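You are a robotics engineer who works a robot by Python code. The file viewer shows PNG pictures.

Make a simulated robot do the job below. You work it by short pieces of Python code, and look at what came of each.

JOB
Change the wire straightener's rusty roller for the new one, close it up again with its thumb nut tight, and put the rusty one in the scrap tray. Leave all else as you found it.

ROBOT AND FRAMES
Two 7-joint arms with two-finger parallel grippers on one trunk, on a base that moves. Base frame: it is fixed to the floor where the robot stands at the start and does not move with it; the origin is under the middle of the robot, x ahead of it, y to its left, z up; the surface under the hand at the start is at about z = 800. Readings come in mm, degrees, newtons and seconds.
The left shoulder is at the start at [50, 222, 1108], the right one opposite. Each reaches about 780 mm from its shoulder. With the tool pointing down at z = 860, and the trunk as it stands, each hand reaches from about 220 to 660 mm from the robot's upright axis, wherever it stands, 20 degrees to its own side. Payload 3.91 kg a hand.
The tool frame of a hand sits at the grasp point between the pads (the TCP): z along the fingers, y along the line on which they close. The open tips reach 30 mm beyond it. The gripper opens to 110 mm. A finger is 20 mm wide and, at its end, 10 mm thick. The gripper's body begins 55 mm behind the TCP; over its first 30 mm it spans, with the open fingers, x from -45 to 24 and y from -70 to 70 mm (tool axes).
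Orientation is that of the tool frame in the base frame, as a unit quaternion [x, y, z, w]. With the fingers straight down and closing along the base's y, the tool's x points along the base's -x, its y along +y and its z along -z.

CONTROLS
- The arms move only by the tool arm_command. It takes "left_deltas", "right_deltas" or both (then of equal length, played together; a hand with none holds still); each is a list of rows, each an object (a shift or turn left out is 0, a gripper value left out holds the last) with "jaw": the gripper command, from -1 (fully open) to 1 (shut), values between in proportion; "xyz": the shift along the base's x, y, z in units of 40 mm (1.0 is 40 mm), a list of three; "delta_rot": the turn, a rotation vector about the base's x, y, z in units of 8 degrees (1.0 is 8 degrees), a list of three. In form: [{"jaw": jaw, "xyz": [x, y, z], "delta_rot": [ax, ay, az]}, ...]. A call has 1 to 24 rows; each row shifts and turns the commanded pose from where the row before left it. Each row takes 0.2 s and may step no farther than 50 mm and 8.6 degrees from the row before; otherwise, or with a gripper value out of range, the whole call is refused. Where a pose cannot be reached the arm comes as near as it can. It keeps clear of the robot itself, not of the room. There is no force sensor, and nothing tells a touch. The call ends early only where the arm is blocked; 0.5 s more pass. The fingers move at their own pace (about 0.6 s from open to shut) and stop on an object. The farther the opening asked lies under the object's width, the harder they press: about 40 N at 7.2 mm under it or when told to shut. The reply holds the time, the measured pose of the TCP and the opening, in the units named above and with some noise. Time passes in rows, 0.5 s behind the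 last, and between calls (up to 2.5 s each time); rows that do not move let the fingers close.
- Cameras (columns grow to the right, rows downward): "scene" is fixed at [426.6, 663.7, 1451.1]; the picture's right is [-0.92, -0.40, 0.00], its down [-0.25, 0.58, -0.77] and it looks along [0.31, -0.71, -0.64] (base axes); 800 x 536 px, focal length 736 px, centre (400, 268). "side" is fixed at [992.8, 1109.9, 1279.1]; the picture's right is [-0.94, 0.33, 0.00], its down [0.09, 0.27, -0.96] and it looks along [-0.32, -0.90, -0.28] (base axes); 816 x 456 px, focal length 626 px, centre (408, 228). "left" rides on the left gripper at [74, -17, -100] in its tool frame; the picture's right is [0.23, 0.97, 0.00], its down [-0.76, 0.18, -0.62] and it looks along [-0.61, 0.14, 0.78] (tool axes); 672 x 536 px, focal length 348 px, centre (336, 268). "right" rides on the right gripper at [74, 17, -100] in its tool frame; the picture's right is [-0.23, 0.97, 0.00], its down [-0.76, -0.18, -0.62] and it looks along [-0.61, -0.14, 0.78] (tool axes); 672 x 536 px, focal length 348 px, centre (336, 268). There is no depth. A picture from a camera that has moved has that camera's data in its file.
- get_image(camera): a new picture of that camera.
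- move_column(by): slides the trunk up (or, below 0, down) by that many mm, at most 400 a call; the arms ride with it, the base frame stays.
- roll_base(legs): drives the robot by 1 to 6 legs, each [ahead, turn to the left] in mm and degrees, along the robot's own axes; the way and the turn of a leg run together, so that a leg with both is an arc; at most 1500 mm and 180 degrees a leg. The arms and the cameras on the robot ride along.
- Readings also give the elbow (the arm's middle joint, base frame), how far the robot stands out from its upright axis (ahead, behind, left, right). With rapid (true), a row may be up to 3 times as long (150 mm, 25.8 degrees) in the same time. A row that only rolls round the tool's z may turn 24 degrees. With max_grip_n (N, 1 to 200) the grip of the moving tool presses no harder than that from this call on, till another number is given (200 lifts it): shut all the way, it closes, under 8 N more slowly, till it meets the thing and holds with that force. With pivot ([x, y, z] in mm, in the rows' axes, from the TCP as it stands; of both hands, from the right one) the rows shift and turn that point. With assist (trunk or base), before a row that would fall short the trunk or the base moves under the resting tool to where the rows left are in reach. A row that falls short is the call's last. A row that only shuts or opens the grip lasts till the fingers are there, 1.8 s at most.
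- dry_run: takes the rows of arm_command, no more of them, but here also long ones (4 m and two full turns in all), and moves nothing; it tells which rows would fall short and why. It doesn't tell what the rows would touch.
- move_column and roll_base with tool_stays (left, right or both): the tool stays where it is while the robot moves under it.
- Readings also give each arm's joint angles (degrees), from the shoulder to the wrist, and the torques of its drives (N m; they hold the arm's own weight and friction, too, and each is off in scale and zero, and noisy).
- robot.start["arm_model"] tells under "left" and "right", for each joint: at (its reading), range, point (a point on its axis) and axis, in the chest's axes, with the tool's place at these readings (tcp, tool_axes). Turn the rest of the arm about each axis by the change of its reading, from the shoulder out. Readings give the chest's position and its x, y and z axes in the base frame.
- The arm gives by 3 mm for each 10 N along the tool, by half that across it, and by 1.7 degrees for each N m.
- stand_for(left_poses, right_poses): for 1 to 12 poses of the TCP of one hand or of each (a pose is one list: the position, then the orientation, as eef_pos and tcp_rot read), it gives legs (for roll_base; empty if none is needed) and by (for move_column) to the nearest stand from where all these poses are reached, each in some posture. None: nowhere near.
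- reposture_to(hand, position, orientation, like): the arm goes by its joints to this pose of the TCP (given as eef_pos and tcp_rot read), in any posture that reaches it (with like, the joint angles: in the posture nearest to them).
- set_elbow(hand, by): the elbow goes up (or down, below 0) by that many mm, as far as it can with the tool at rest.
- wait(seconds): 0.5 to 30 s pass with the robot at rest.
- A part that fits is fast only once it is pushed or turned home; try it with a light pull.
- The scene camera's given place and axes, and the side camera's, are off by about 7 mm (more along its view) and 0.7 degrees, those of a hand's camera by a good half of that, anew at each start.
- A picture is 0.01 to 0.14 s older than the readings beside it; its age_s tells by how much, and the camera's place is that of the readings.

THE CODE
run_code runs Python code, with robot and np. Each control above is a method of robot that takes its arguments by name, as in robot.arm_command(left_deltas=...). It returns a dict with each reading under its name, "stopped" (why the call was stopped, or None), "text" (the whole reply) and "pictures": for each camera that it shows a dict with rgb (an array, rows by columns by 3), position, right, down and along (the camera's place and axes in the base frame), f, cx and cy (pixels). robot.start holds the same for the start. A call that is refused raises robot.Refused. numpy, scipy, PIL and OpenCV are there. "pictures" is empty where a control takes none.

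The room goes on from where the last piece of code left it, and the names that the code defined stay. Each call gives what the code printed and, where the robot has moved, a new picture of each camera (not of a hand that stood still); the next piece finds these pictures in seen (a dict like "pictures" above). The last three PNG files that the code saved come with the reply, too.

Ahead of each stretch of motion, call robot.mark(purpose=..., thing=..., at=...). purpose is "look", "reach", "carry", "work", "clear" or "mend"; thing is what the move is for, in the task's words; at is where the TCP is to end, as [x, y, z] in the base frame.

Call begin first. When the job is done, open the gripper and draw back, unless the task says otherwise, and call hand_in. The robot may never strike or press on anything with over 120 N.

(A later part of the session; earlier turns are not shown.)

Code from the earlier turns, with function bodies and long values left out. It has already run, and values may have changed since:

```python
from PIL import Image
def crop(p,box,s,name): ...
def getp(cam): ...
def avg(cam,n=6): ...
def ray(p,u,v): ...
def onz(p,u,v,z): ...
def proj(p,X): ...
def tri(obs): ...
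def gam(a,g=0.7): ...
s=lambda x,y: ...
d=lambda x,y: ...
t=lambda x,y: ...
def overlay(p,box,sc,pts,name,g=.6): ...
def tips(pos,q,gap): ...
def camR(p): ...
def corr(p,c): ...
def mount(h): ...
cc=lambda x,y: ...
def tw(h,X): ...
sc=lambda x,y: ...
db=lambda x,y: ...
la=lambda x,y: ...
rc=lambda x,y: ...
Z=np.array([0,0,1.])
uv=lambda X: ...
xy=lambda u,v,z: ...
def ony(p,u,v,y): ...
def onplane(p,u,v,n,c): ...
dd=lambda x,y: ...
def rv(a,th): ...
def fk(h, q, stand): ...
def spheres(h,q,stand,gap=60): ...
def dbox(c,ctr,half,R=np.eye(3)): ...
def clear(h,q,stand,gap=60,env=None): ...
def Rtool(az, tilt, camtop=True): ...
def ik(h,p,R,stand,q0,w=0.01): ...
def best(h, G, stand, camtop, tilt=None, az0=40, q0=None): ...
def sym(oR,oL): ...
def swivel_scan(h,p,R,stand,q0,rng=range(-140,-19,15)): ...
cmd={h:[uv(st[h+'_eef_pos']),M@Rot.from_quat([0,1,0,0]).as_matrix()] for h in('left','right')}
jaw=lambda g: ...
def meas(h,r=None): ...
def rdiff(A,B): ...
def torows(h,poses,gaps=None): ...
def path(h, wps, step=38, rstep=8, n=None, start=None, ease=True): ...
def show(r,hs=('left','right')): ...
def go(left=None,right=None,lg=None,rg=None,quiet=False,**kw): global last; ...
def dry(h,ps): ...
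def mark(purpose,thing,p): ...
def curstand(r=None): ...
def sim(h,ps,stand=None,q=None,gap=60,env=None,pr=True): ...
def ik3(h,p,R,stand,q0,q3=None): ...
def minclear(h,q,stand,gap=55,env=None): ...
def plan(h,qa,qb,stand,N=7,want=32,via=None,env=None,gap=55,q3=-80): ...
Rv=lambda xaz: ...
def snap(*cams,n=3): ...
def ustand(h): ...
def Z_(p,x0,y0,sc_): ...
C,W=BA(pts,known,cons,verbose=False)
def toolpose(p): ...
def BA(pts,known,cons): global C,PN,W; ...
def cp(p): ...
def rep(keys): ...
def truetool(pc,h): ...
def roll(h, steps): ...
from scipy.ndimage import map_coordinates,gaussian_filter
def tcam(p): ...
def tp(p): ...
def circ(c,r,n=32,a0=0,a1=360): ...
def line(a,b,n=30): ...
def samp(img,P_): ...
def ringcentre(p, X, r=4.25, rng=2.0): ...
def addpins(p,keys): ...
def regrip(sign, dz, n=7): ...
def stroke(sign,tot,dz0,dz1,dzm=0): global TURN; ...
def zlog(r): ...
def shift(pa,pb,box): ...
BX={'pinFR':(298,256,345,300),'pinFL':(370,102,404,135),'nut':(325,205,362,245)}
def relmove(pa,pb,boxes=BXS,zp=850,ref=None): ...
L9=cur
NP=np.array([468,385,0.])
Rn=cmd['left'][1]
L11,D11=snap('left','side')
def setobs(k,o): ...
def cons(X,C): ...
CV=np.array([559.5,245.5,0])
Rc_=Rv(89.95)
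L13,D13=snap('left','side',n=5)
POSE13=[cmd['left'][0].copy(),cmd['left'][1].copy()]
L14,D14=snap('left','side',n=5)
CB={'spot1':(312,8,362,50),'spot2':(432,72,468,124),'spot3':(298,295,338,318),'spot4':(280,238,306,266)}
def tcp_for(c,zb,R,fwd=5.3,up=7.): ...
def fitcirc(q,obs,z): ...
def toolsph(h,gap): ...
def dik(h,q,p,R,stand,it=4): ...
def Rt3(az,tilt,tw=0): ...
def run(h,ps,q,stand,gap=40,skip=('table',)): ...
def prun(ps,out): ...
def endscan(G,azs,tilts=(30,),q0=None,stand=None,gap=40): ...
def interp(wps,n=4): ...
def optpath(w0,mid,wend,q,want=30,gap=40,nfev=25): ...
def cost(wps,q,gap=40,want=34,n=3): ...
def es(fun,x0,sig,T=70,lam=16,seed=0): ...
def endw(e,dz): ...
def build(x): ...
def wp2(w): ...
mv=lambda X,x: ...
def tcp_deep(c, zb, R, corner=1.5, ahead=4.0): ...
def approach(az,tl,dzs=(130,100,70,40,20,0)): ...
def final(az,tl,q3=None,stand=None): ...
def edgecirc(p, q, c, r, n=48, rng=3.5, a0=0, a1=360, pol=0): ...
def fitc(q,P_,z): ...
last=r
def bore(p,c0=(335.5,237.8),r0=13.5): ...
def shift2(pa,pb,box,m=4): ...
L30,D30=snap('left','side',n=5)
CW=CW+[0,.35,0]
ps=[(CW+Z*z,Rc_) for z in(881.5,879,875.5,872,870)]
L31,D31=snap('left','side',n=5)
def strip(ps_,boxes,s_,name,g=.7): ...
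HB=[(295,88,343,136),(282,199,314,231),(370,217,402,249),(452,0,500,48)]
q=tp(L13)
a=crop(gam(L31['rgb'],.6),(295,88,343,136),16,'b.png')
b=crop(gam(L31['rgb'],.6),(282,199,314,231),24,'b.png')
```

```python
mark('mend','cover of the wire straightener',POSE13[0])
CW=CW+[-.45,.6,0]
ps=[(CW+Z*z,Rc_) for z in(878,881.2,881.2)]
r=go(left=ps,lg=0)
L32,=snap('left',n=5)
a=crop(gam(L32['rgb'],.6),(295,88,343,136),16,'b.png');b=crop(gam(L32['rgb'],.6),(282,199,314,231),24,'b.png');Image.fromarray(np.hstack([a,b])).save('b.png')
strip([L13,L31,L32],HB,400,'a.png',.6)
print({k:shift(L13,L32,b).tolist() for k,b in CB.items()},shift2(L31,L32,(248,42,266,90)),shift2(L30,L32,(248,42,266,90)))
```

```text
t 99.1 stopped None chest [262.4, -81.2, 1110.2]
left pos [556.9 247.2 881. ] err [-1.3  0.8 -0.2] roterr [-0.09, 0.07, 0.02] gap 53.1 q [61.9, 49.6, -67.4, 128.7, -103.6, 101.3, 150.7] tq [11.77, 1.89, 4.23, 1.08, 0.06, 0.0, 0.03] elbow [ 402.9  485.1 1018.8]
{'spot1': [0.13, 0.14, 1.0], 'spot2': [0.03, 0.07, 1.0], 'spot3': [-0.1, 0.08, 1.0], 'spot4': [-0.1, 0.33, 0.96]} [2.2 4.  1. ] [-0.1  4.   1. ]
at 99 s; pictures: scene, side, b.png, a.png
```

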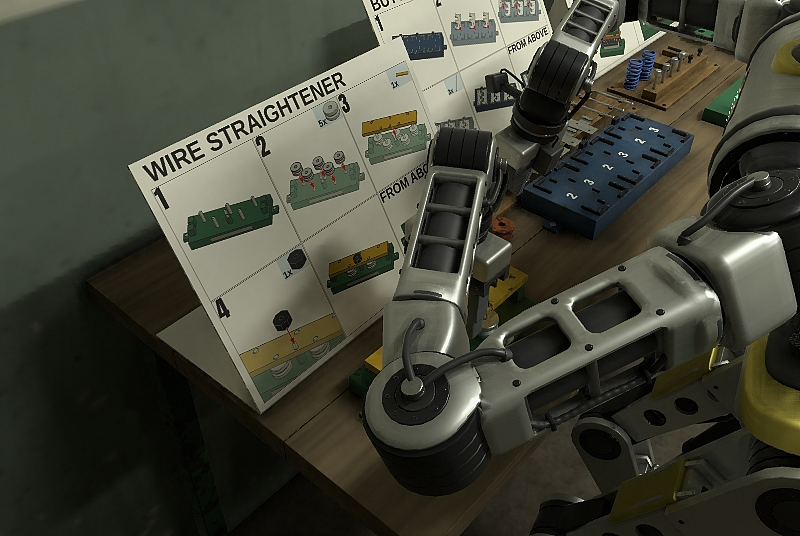

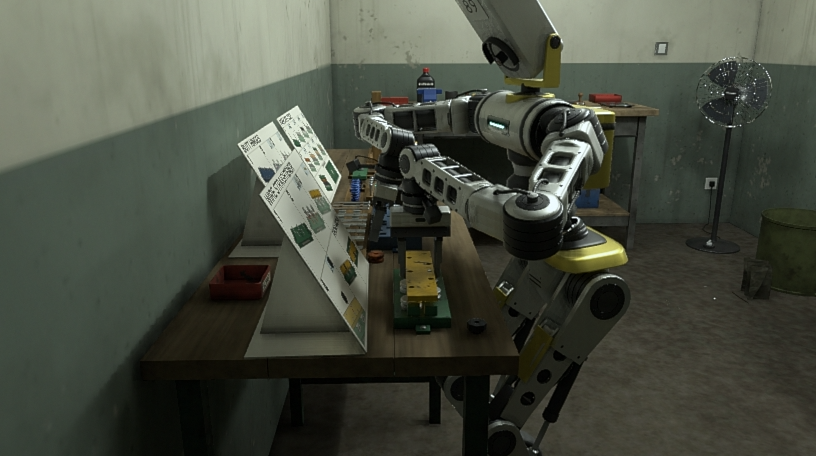

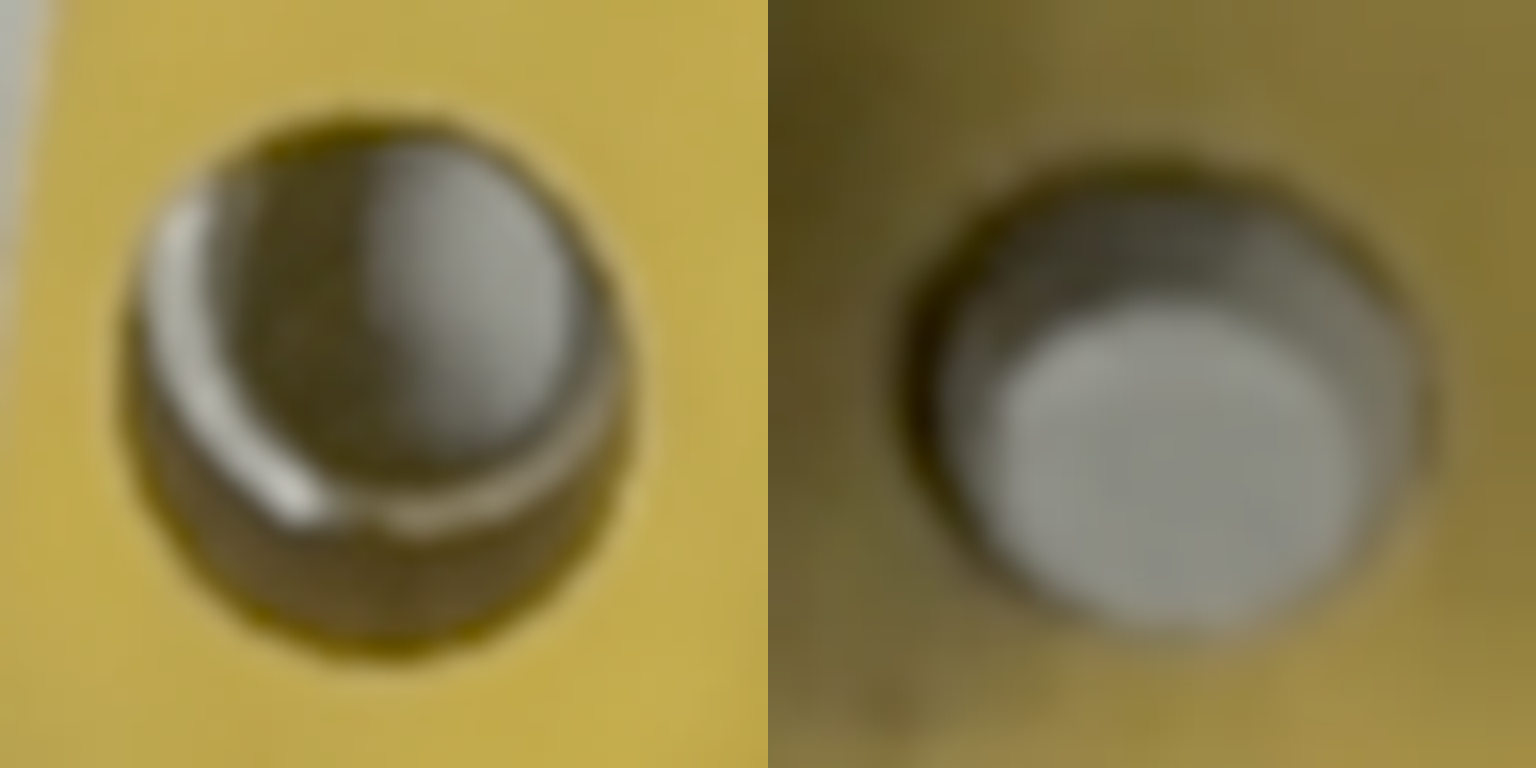

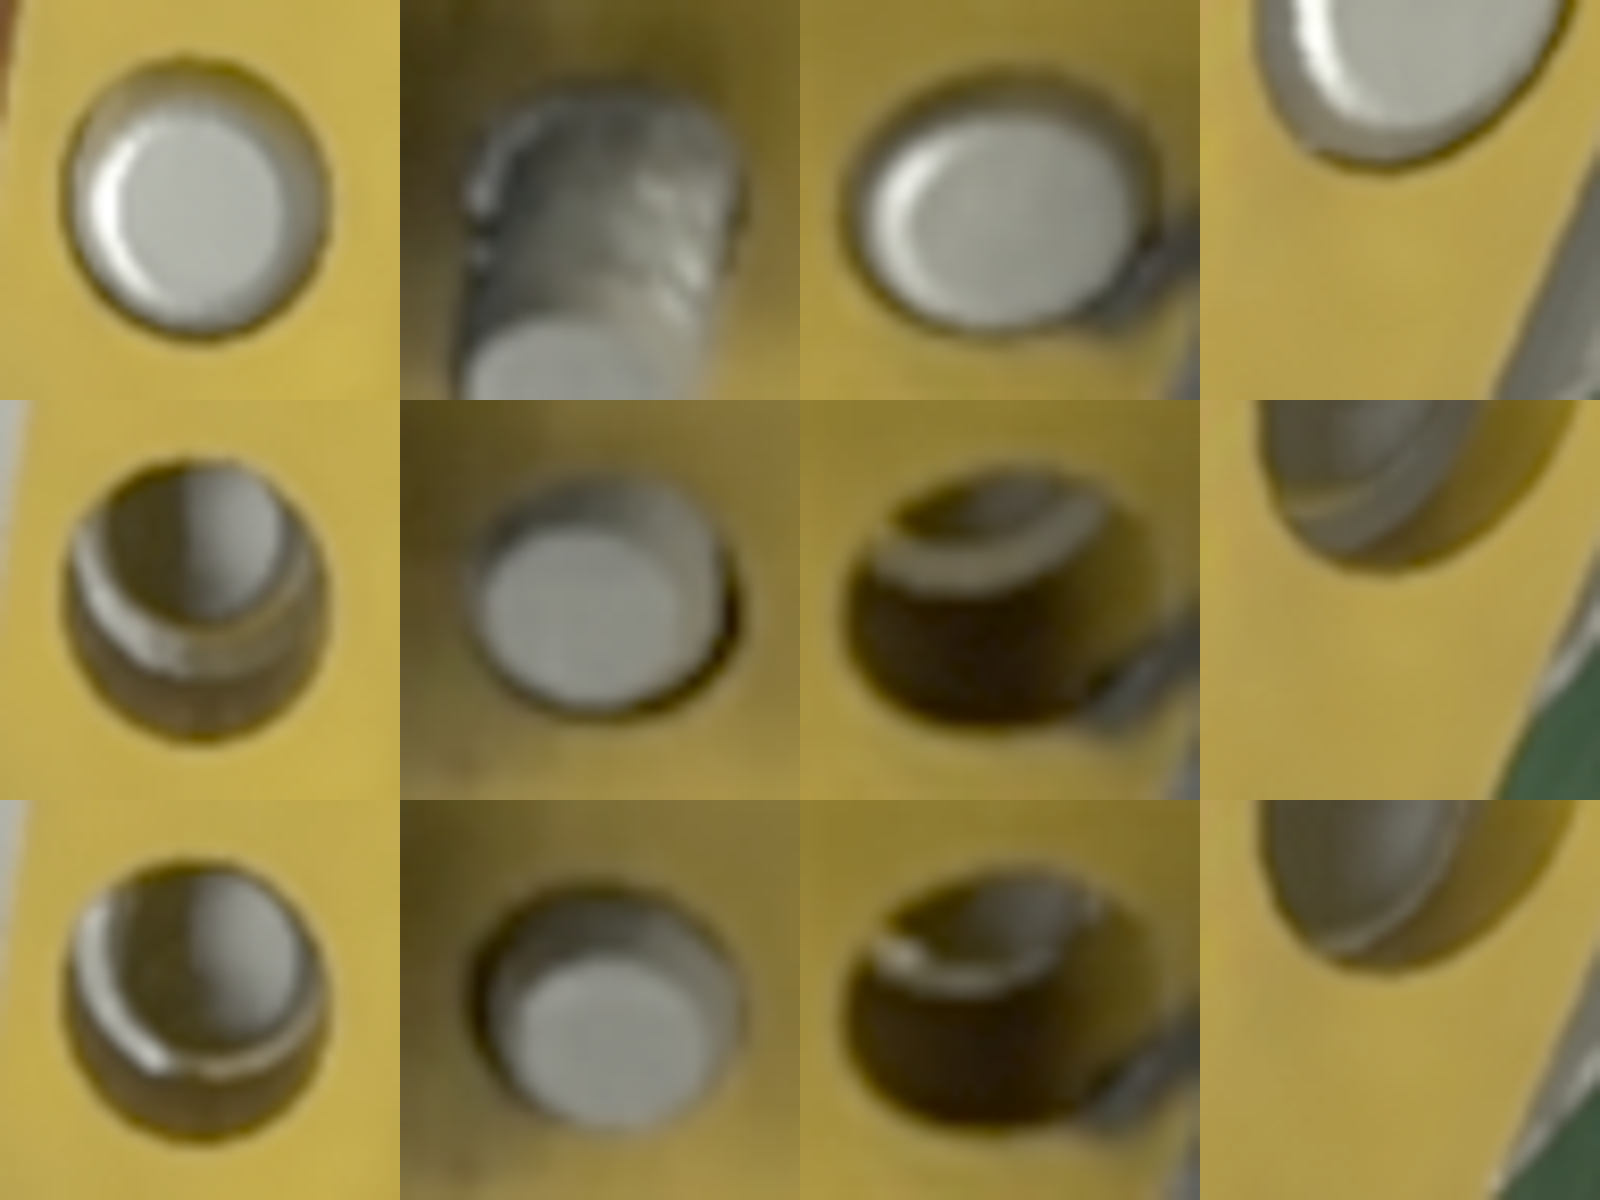

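```python
ps=[(CW+Z*z,Rc_) for z in(880.2,878.8,877)]
r=go(left=ps,lg=0);tq=r['left_joint torques'][0];lag=meas('left')[0][2]-877
if lag<2 and tq>9.6:
    mark('carry','cover of the wire straightener',POSE13[0])
    r=go(left=[(CW+Z*z,Rc_) for z in(874,871.5,869.8)],lg=0)
L33,D33=snap('left','side',n=5)
strip([L13,L32,L33],HB,400,'a.png',.6)
a=crop(gam(D13['rgb'],.6),(385,245,460,340),10,'b.png');b=crop(gam(D33['rgb'],.6),(385,245,460,340),10,'b.png');Image.fromarray(np.hstack([a,b])).save('b.png')
```

```text
t 99.7 stopped None chest [262.2, -81.2, 1110.6]
left pos [557.1 246.2 880.5] err [-1.1 -0.2  3.5] roterr [-0.09, 0.07, 0.02] gap 53.1 q [61.7, 49.5, -67.5, 128.8, -103.9, 101.2, 150.8] tq [8.36, 1.85, 2.45, 0.7, -0.3, -0.18, -0.07] elbow [ 402.9  485.1 1018.8]
at 100 s; pictures: scene, side, a.png, b.png
```

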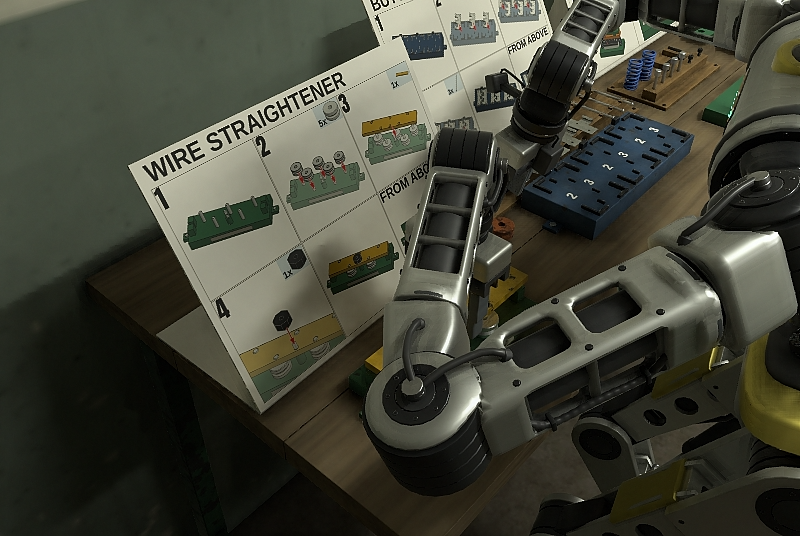

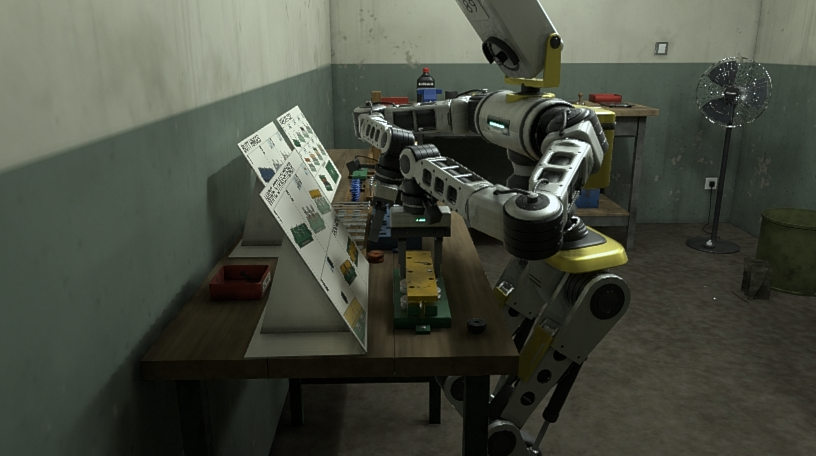

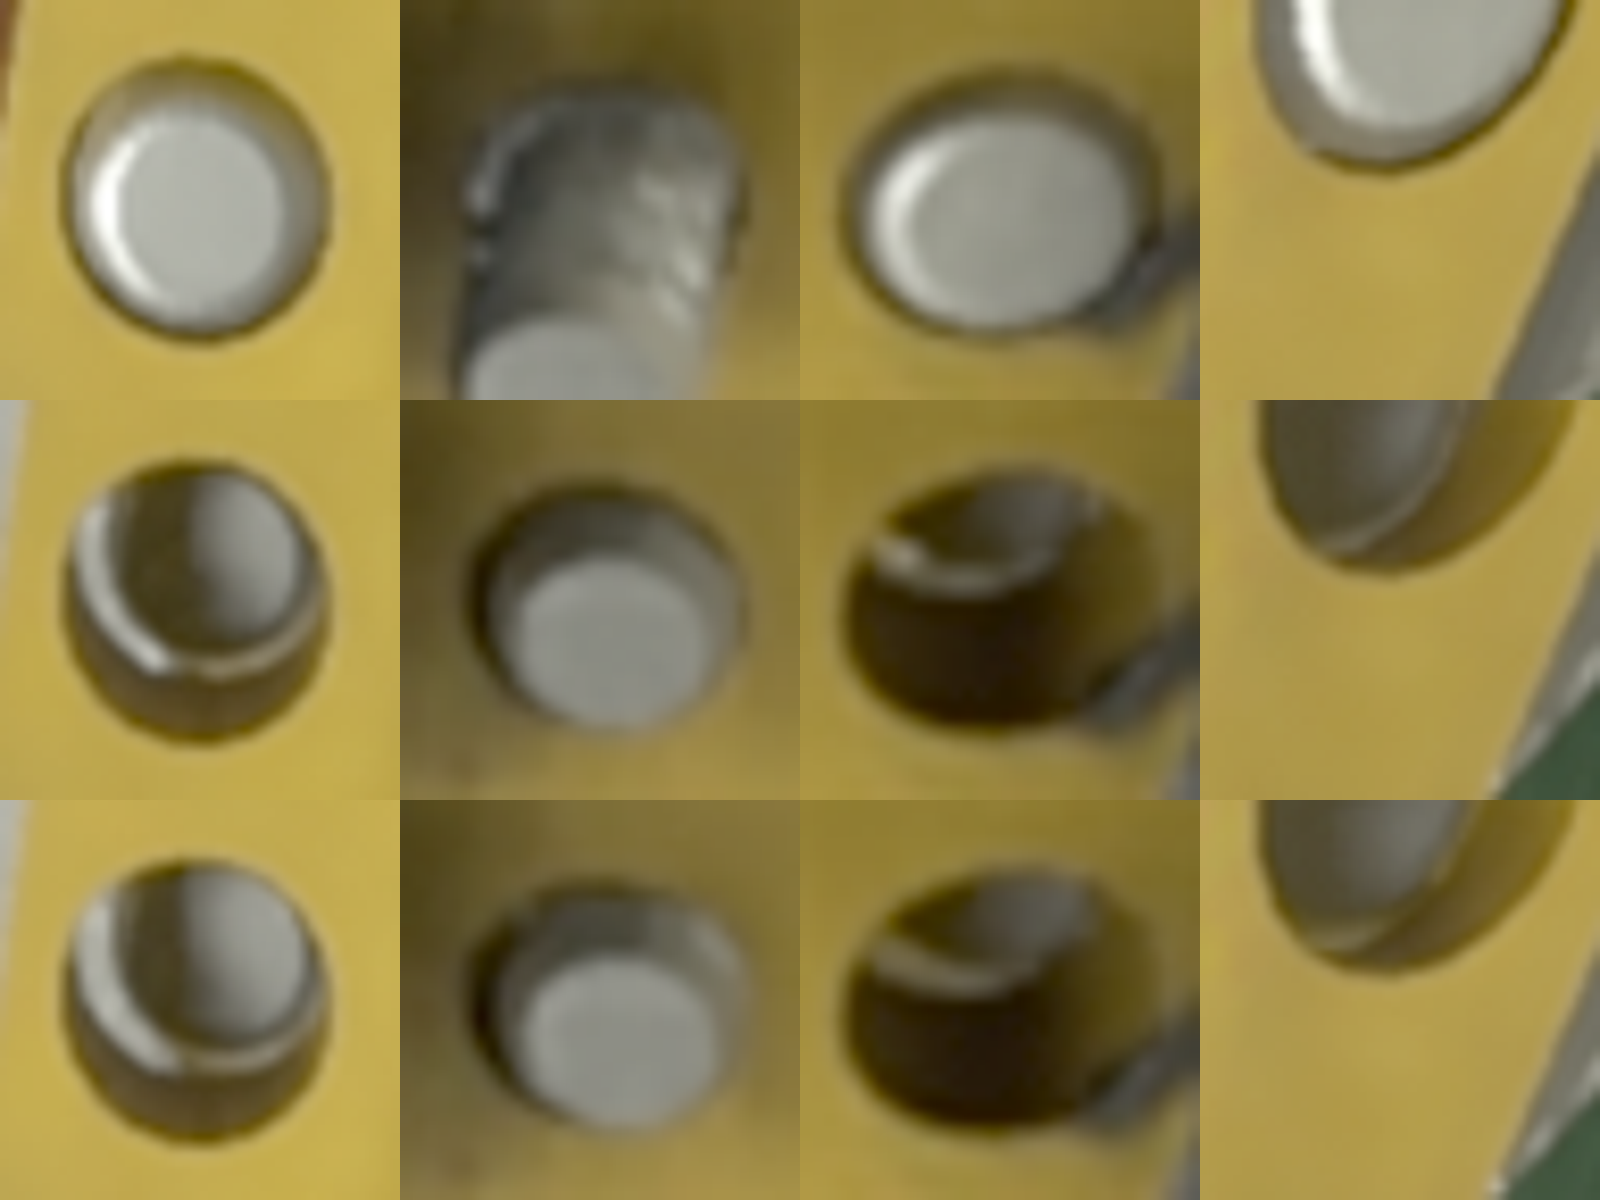

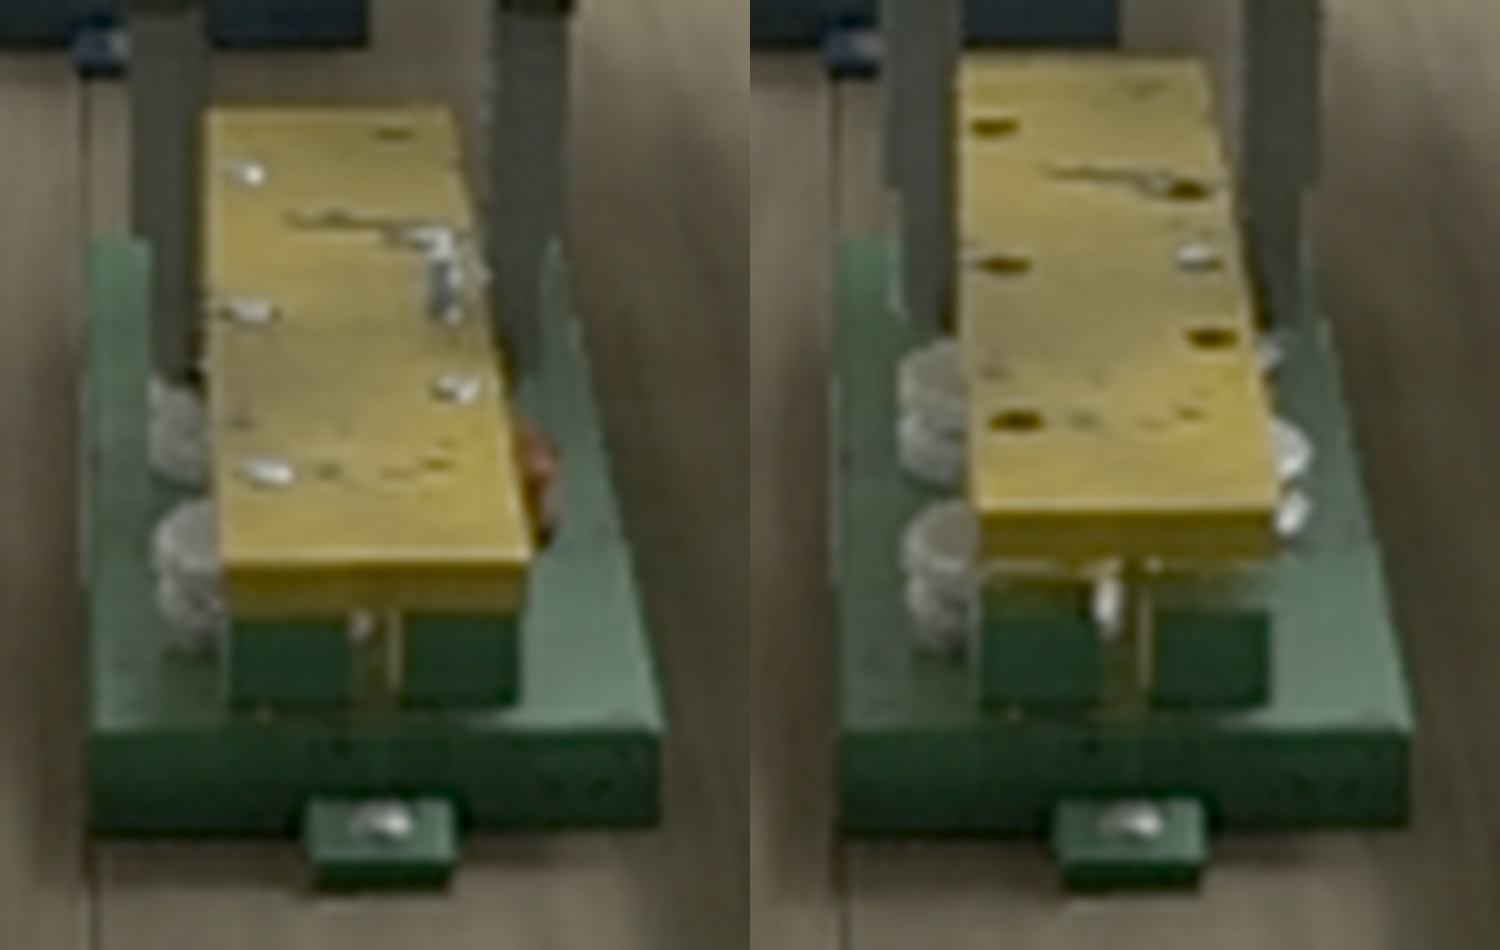

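```python
def edgeline(p,q,a,b,n=40,rng=3):
    img=gaussian_filter(p['rgb'].astype(float),(.7,.7,0));X,T_=line(a,b,n);P0=proj(q,X);P1=proj(q,X+T_);t_=P1-P0;t_/=np.linalg.norm(t_,axis=1)[:,None];N=np.c_[-t_[:,1],t_[:,0]]
    ts=np.arange(-rng,rng+.01,.05);v=samp(img,P0[:,None]+N[:,None]*ts[None,:,None]);gr=(v[...,1]-v[...,0])/(v.sum(2)+20)
    g=np.abs(np.gradient(gr,axis=1))**3;off=(g*ts).sum(1)/g.sum(1);return P0+N*off[:,None]
def lifted(h):
    q=dict(tp(L13));q['position']=q['position']+Z*h;return q
def baseedges(p,h):
    q=lifted(h);out=[]
    for u0,v0,v1 in((509.8,250,318),(607.6,245,310)):
        P_=edgeline(p,q,[u0,v0,820.4],[u0,v1,820.4]);X=np.array([onz(q,*a,820.4) for a in P_]);c=np.polyfit(X[:,1]-280,X[:,0],1);out.append([round(c[1],2),round(np.degrees(c[0]),2),round(np.std(np.polyval(c,X[:,1]-280)-X[:,0]),2)])
    return out
for n,p,h in(('seated',L13,0),('L30',L30,12),('L31',L31,9.2),('L32',L32,9.2),('L33',L33,9.2)): print(n,baseedges(p,h))
a=crop(gam(L33['rgb'],.6),(295,88,343,136),16,'b.png');b=crop(gam(L33['rgb'],.6),(282,199,314,231),24,'b.png');Image.fromarray(np.hstack([a,b])).save('b.png')
```

```text
seated [[np.float64(509.06), np.float64(0.35), np.float64(0.23)], [np.float64(608.43), np.float64(0.21), np.float64(0.16)]]
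L30 [[np.float64(508.99), np.float64(0.07), np.float64(0.09)], [np.float64(608.19), np.float64(-0.17), np.float64(0.2)]]
L31 [[np.float64(509.07), np.float64(0.53), np.float64(0.26)], [np.float64(608.17), np.float64(-0.29), np.float64(0.14)]]
L32 [[np.float64(509.33), np.float64(-0.27), np.float64(0.09)], [np.float64(608.42), np.float64(0.03), np.float64(0.18)]]
L33 [[np.float64(509.4), np.float64(-0.24), np.float64(0.1)], [np.float64(608.64), np.float64(0.29), np.float64(0.28)]]
at 100 s; pictures: b.png
```

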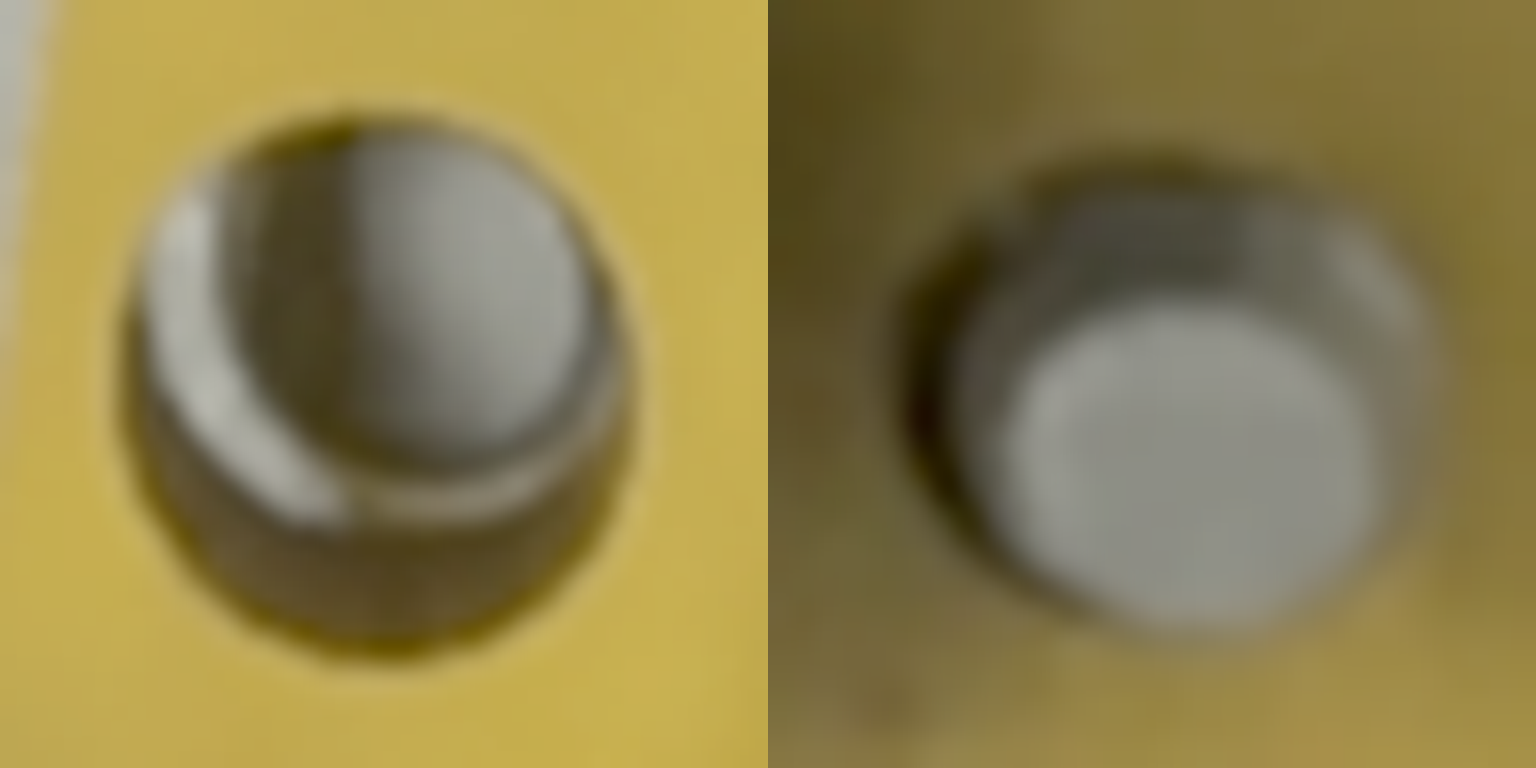

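```python
ps=[(CW+[du,0,z],Rc_) for du,z in((.35,877.6),(.7,877.6),(1.0,877.6))]
r=go(left=ps,lg=0)
L34,=snap('left',n=5)
strip([L13,L33,L34],HB,400,'a.png',.6)
```

```text
t 100.8 stopped None chest [262.4, -81.2, 1110.3]
left pos [558.7 245.  878.1] err [-0.6 -1.3  0.5] roterr [-0.09, 0.07, 0.02] gap 53.1 q [61.5, 49.4, -67.7, 128.4, -104.3, 101.0, 150.5] tq [11.92, 2.44, 4.22, 1.46, -0.05, -0.07, 0.02] elbow [ 400.2  482.6 1016.8]
at 101 s; pictures: scene, left, side, a.png
```

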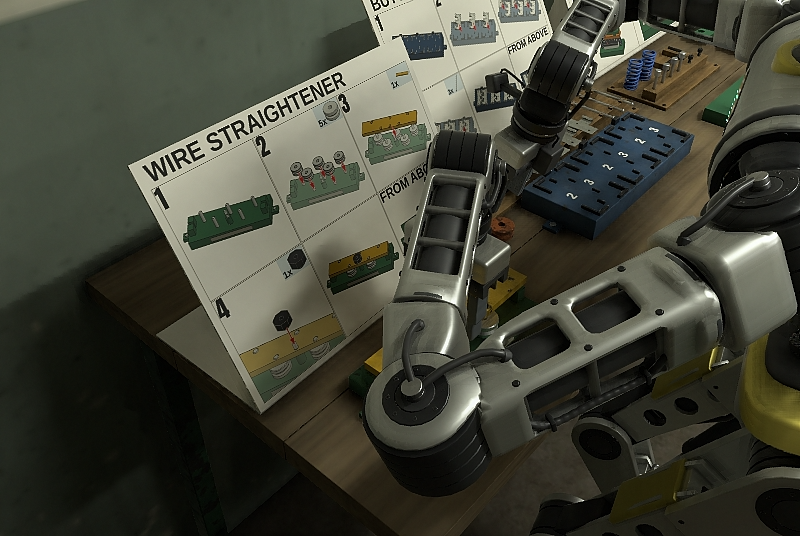

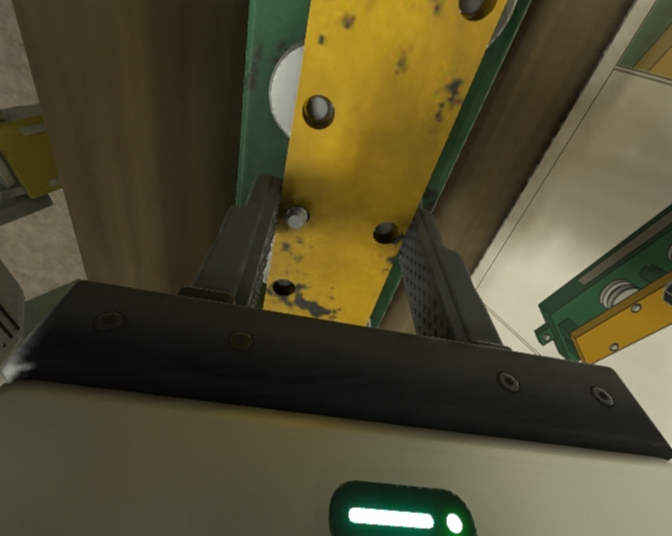

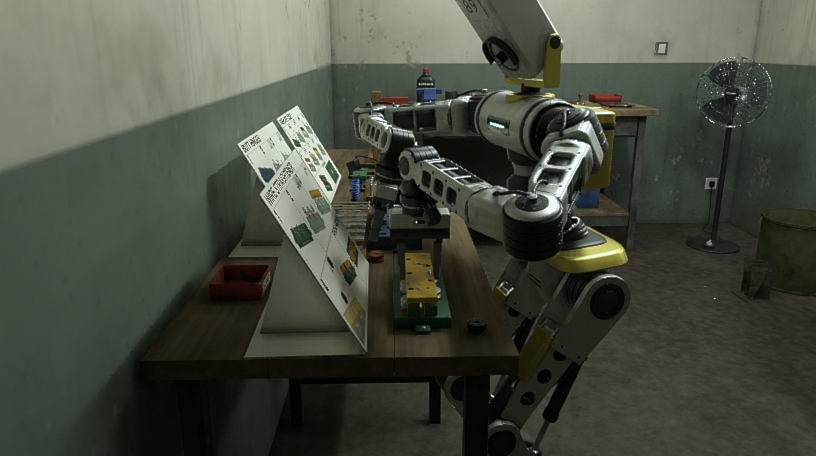

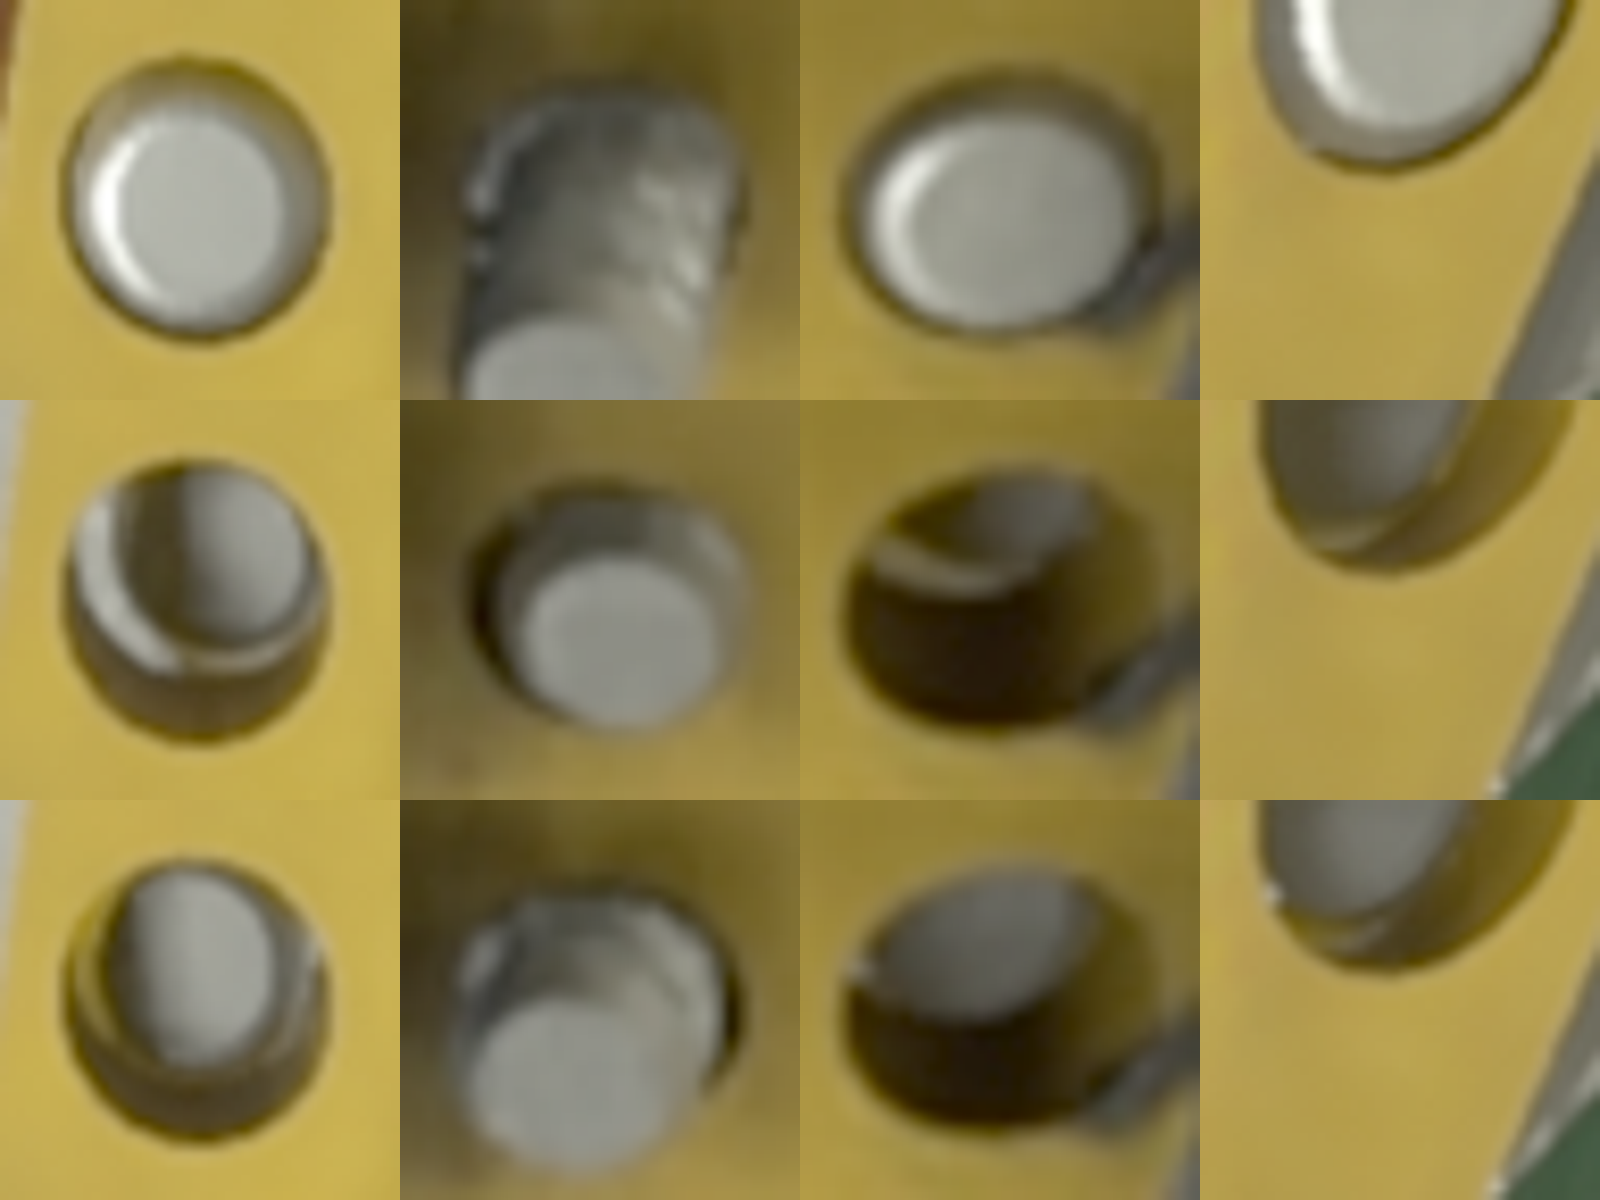

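```python
mark('carry','cover of the wire straightener',POSE13[0])
CW=CW+[.6,0,0]
r=go(left=[(CW+Z*z,Rc_) for z in(875.5,872.5,869.8)],lg=0)
L35,D35=snap('left','side',n=5)
strip([L13,L35],HB,400,'a.png',.6)
a=crop(gam(D13['rgb'],.6),(385,245,460,340),10,'b.png');b=crop(gam(D35['rgb'],.6),(385,245,460,340),10,'b.png');Image.fromarray(np.hstack([a,b])).save('b.png')
```

```text
t 101.6 stopped None chest [262.4, -81.2, 1110.4]
left pos [558.  246.4 869.8] err [-0.8  0.   0. ] roterr [-0.09, 0.07, 0.02] gap 53.1 q [60.6, 49.4, -68.3, 128.4, -105.6, 100.2, 150.4] tq [10.6, 2.75, 3.74, 1.49, -0.08, -0.08, 0.07] elbow [ 402.   482.5 1017.5]
at 102 s; pictures: scene, left, side, a.png, b.png
```

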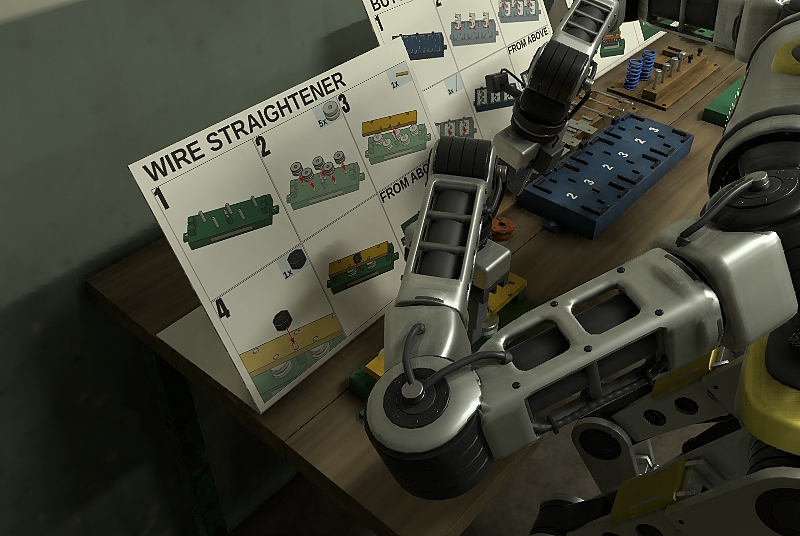

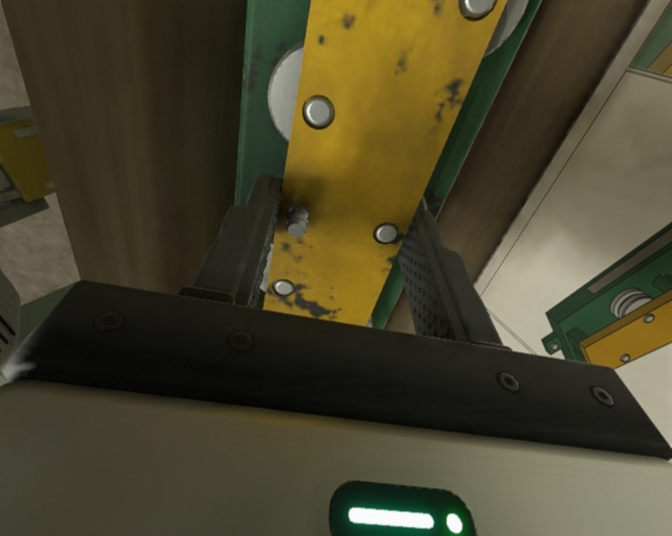

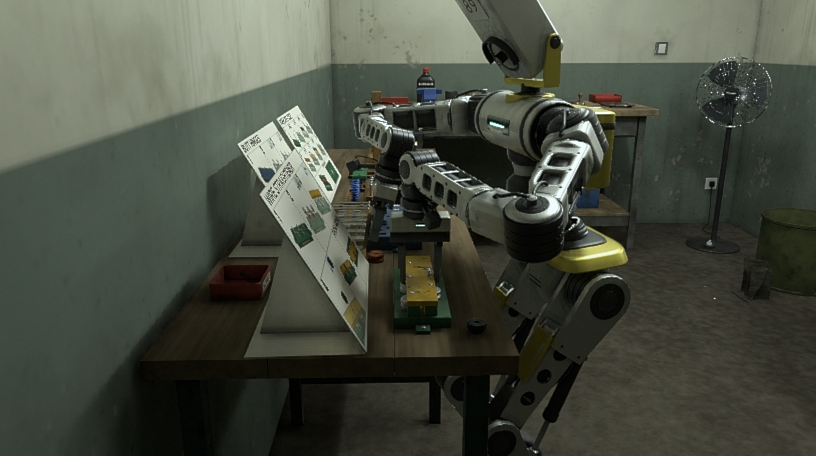

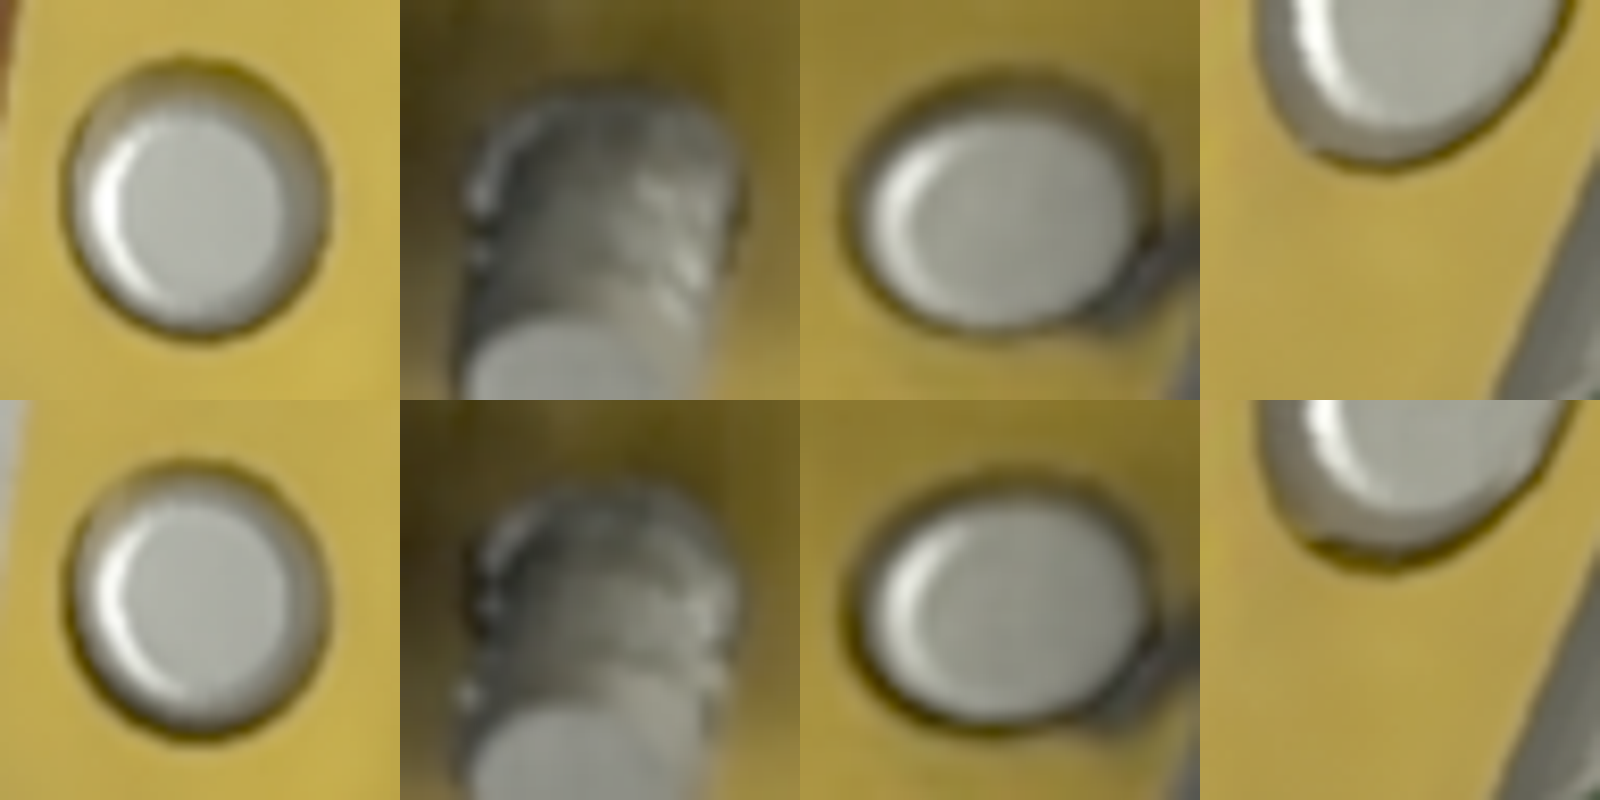

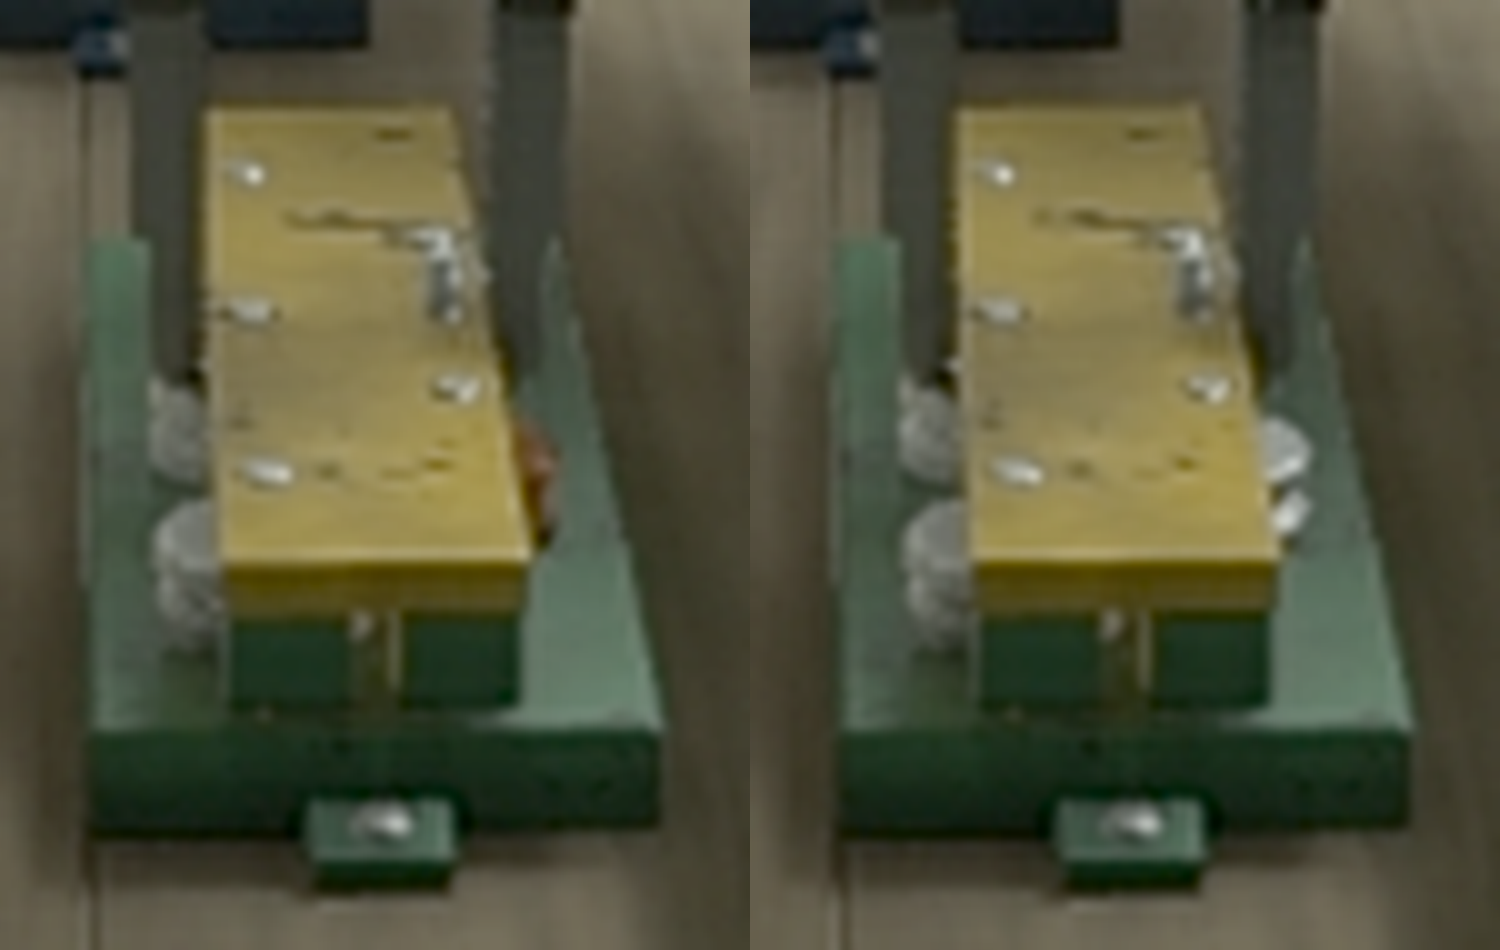

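```python
mark('clear','cover of the wire straightener',CW+Z*902)
p0=cmd['left'][0]
r=go(left=[(p0,Rc_),(p0+Z*12,Rc_),(p0+Z*32,Rc_)],lg=64,quiet=True)
mark('reach','thumb nut',NP+Z*835)
ps=path('left',[(np.array([535,280,908.]),Rv(93)),(np.array([476,368,895.]),Rv(100)),(NP+Z*862,Rn),(NP+Z*835.2,Rn)],step=36)
tx=dry('left',ps);print(len(ps),tx)
r=go(left=ps,lg=[64,60]+[46]*(len(ps)-2))
L36,=snap('left',n=5);print(shift(L9,L36,BX['nut']),shift(L11,L36,BX['nut']))
a=crop(gam(L11['rgb'],.6),(240,130,450,330),4,'a.png');b=crop(gam(L36['rgb'],.6),(240,130,450,330),4,'a.png');Image.fromarray(np.hstack([a,b])).save('a.png')
```

```text
7 every row is in reach
t 104.7 stopped None chest [262.7, -80.3, 1107.3]
left pos [467.2 385.  835. ] err [-0.8  0.  -0.2] roterr [-0.12, -0.2, 0.0] gap 45.9 q [48.0, 88.6, -67.9, 135.0, -104.9, 76.6, 135.7] tq [5.41, 5.6, 2.99, 0.94, 0.12, -0.03, -0.07] elbow [ 223.1  528.7 1095.5]
[-2.  -0.8  0.9] [-2.  1.  1.]
at 105 s; pictures: scene, left, side, a.png
```

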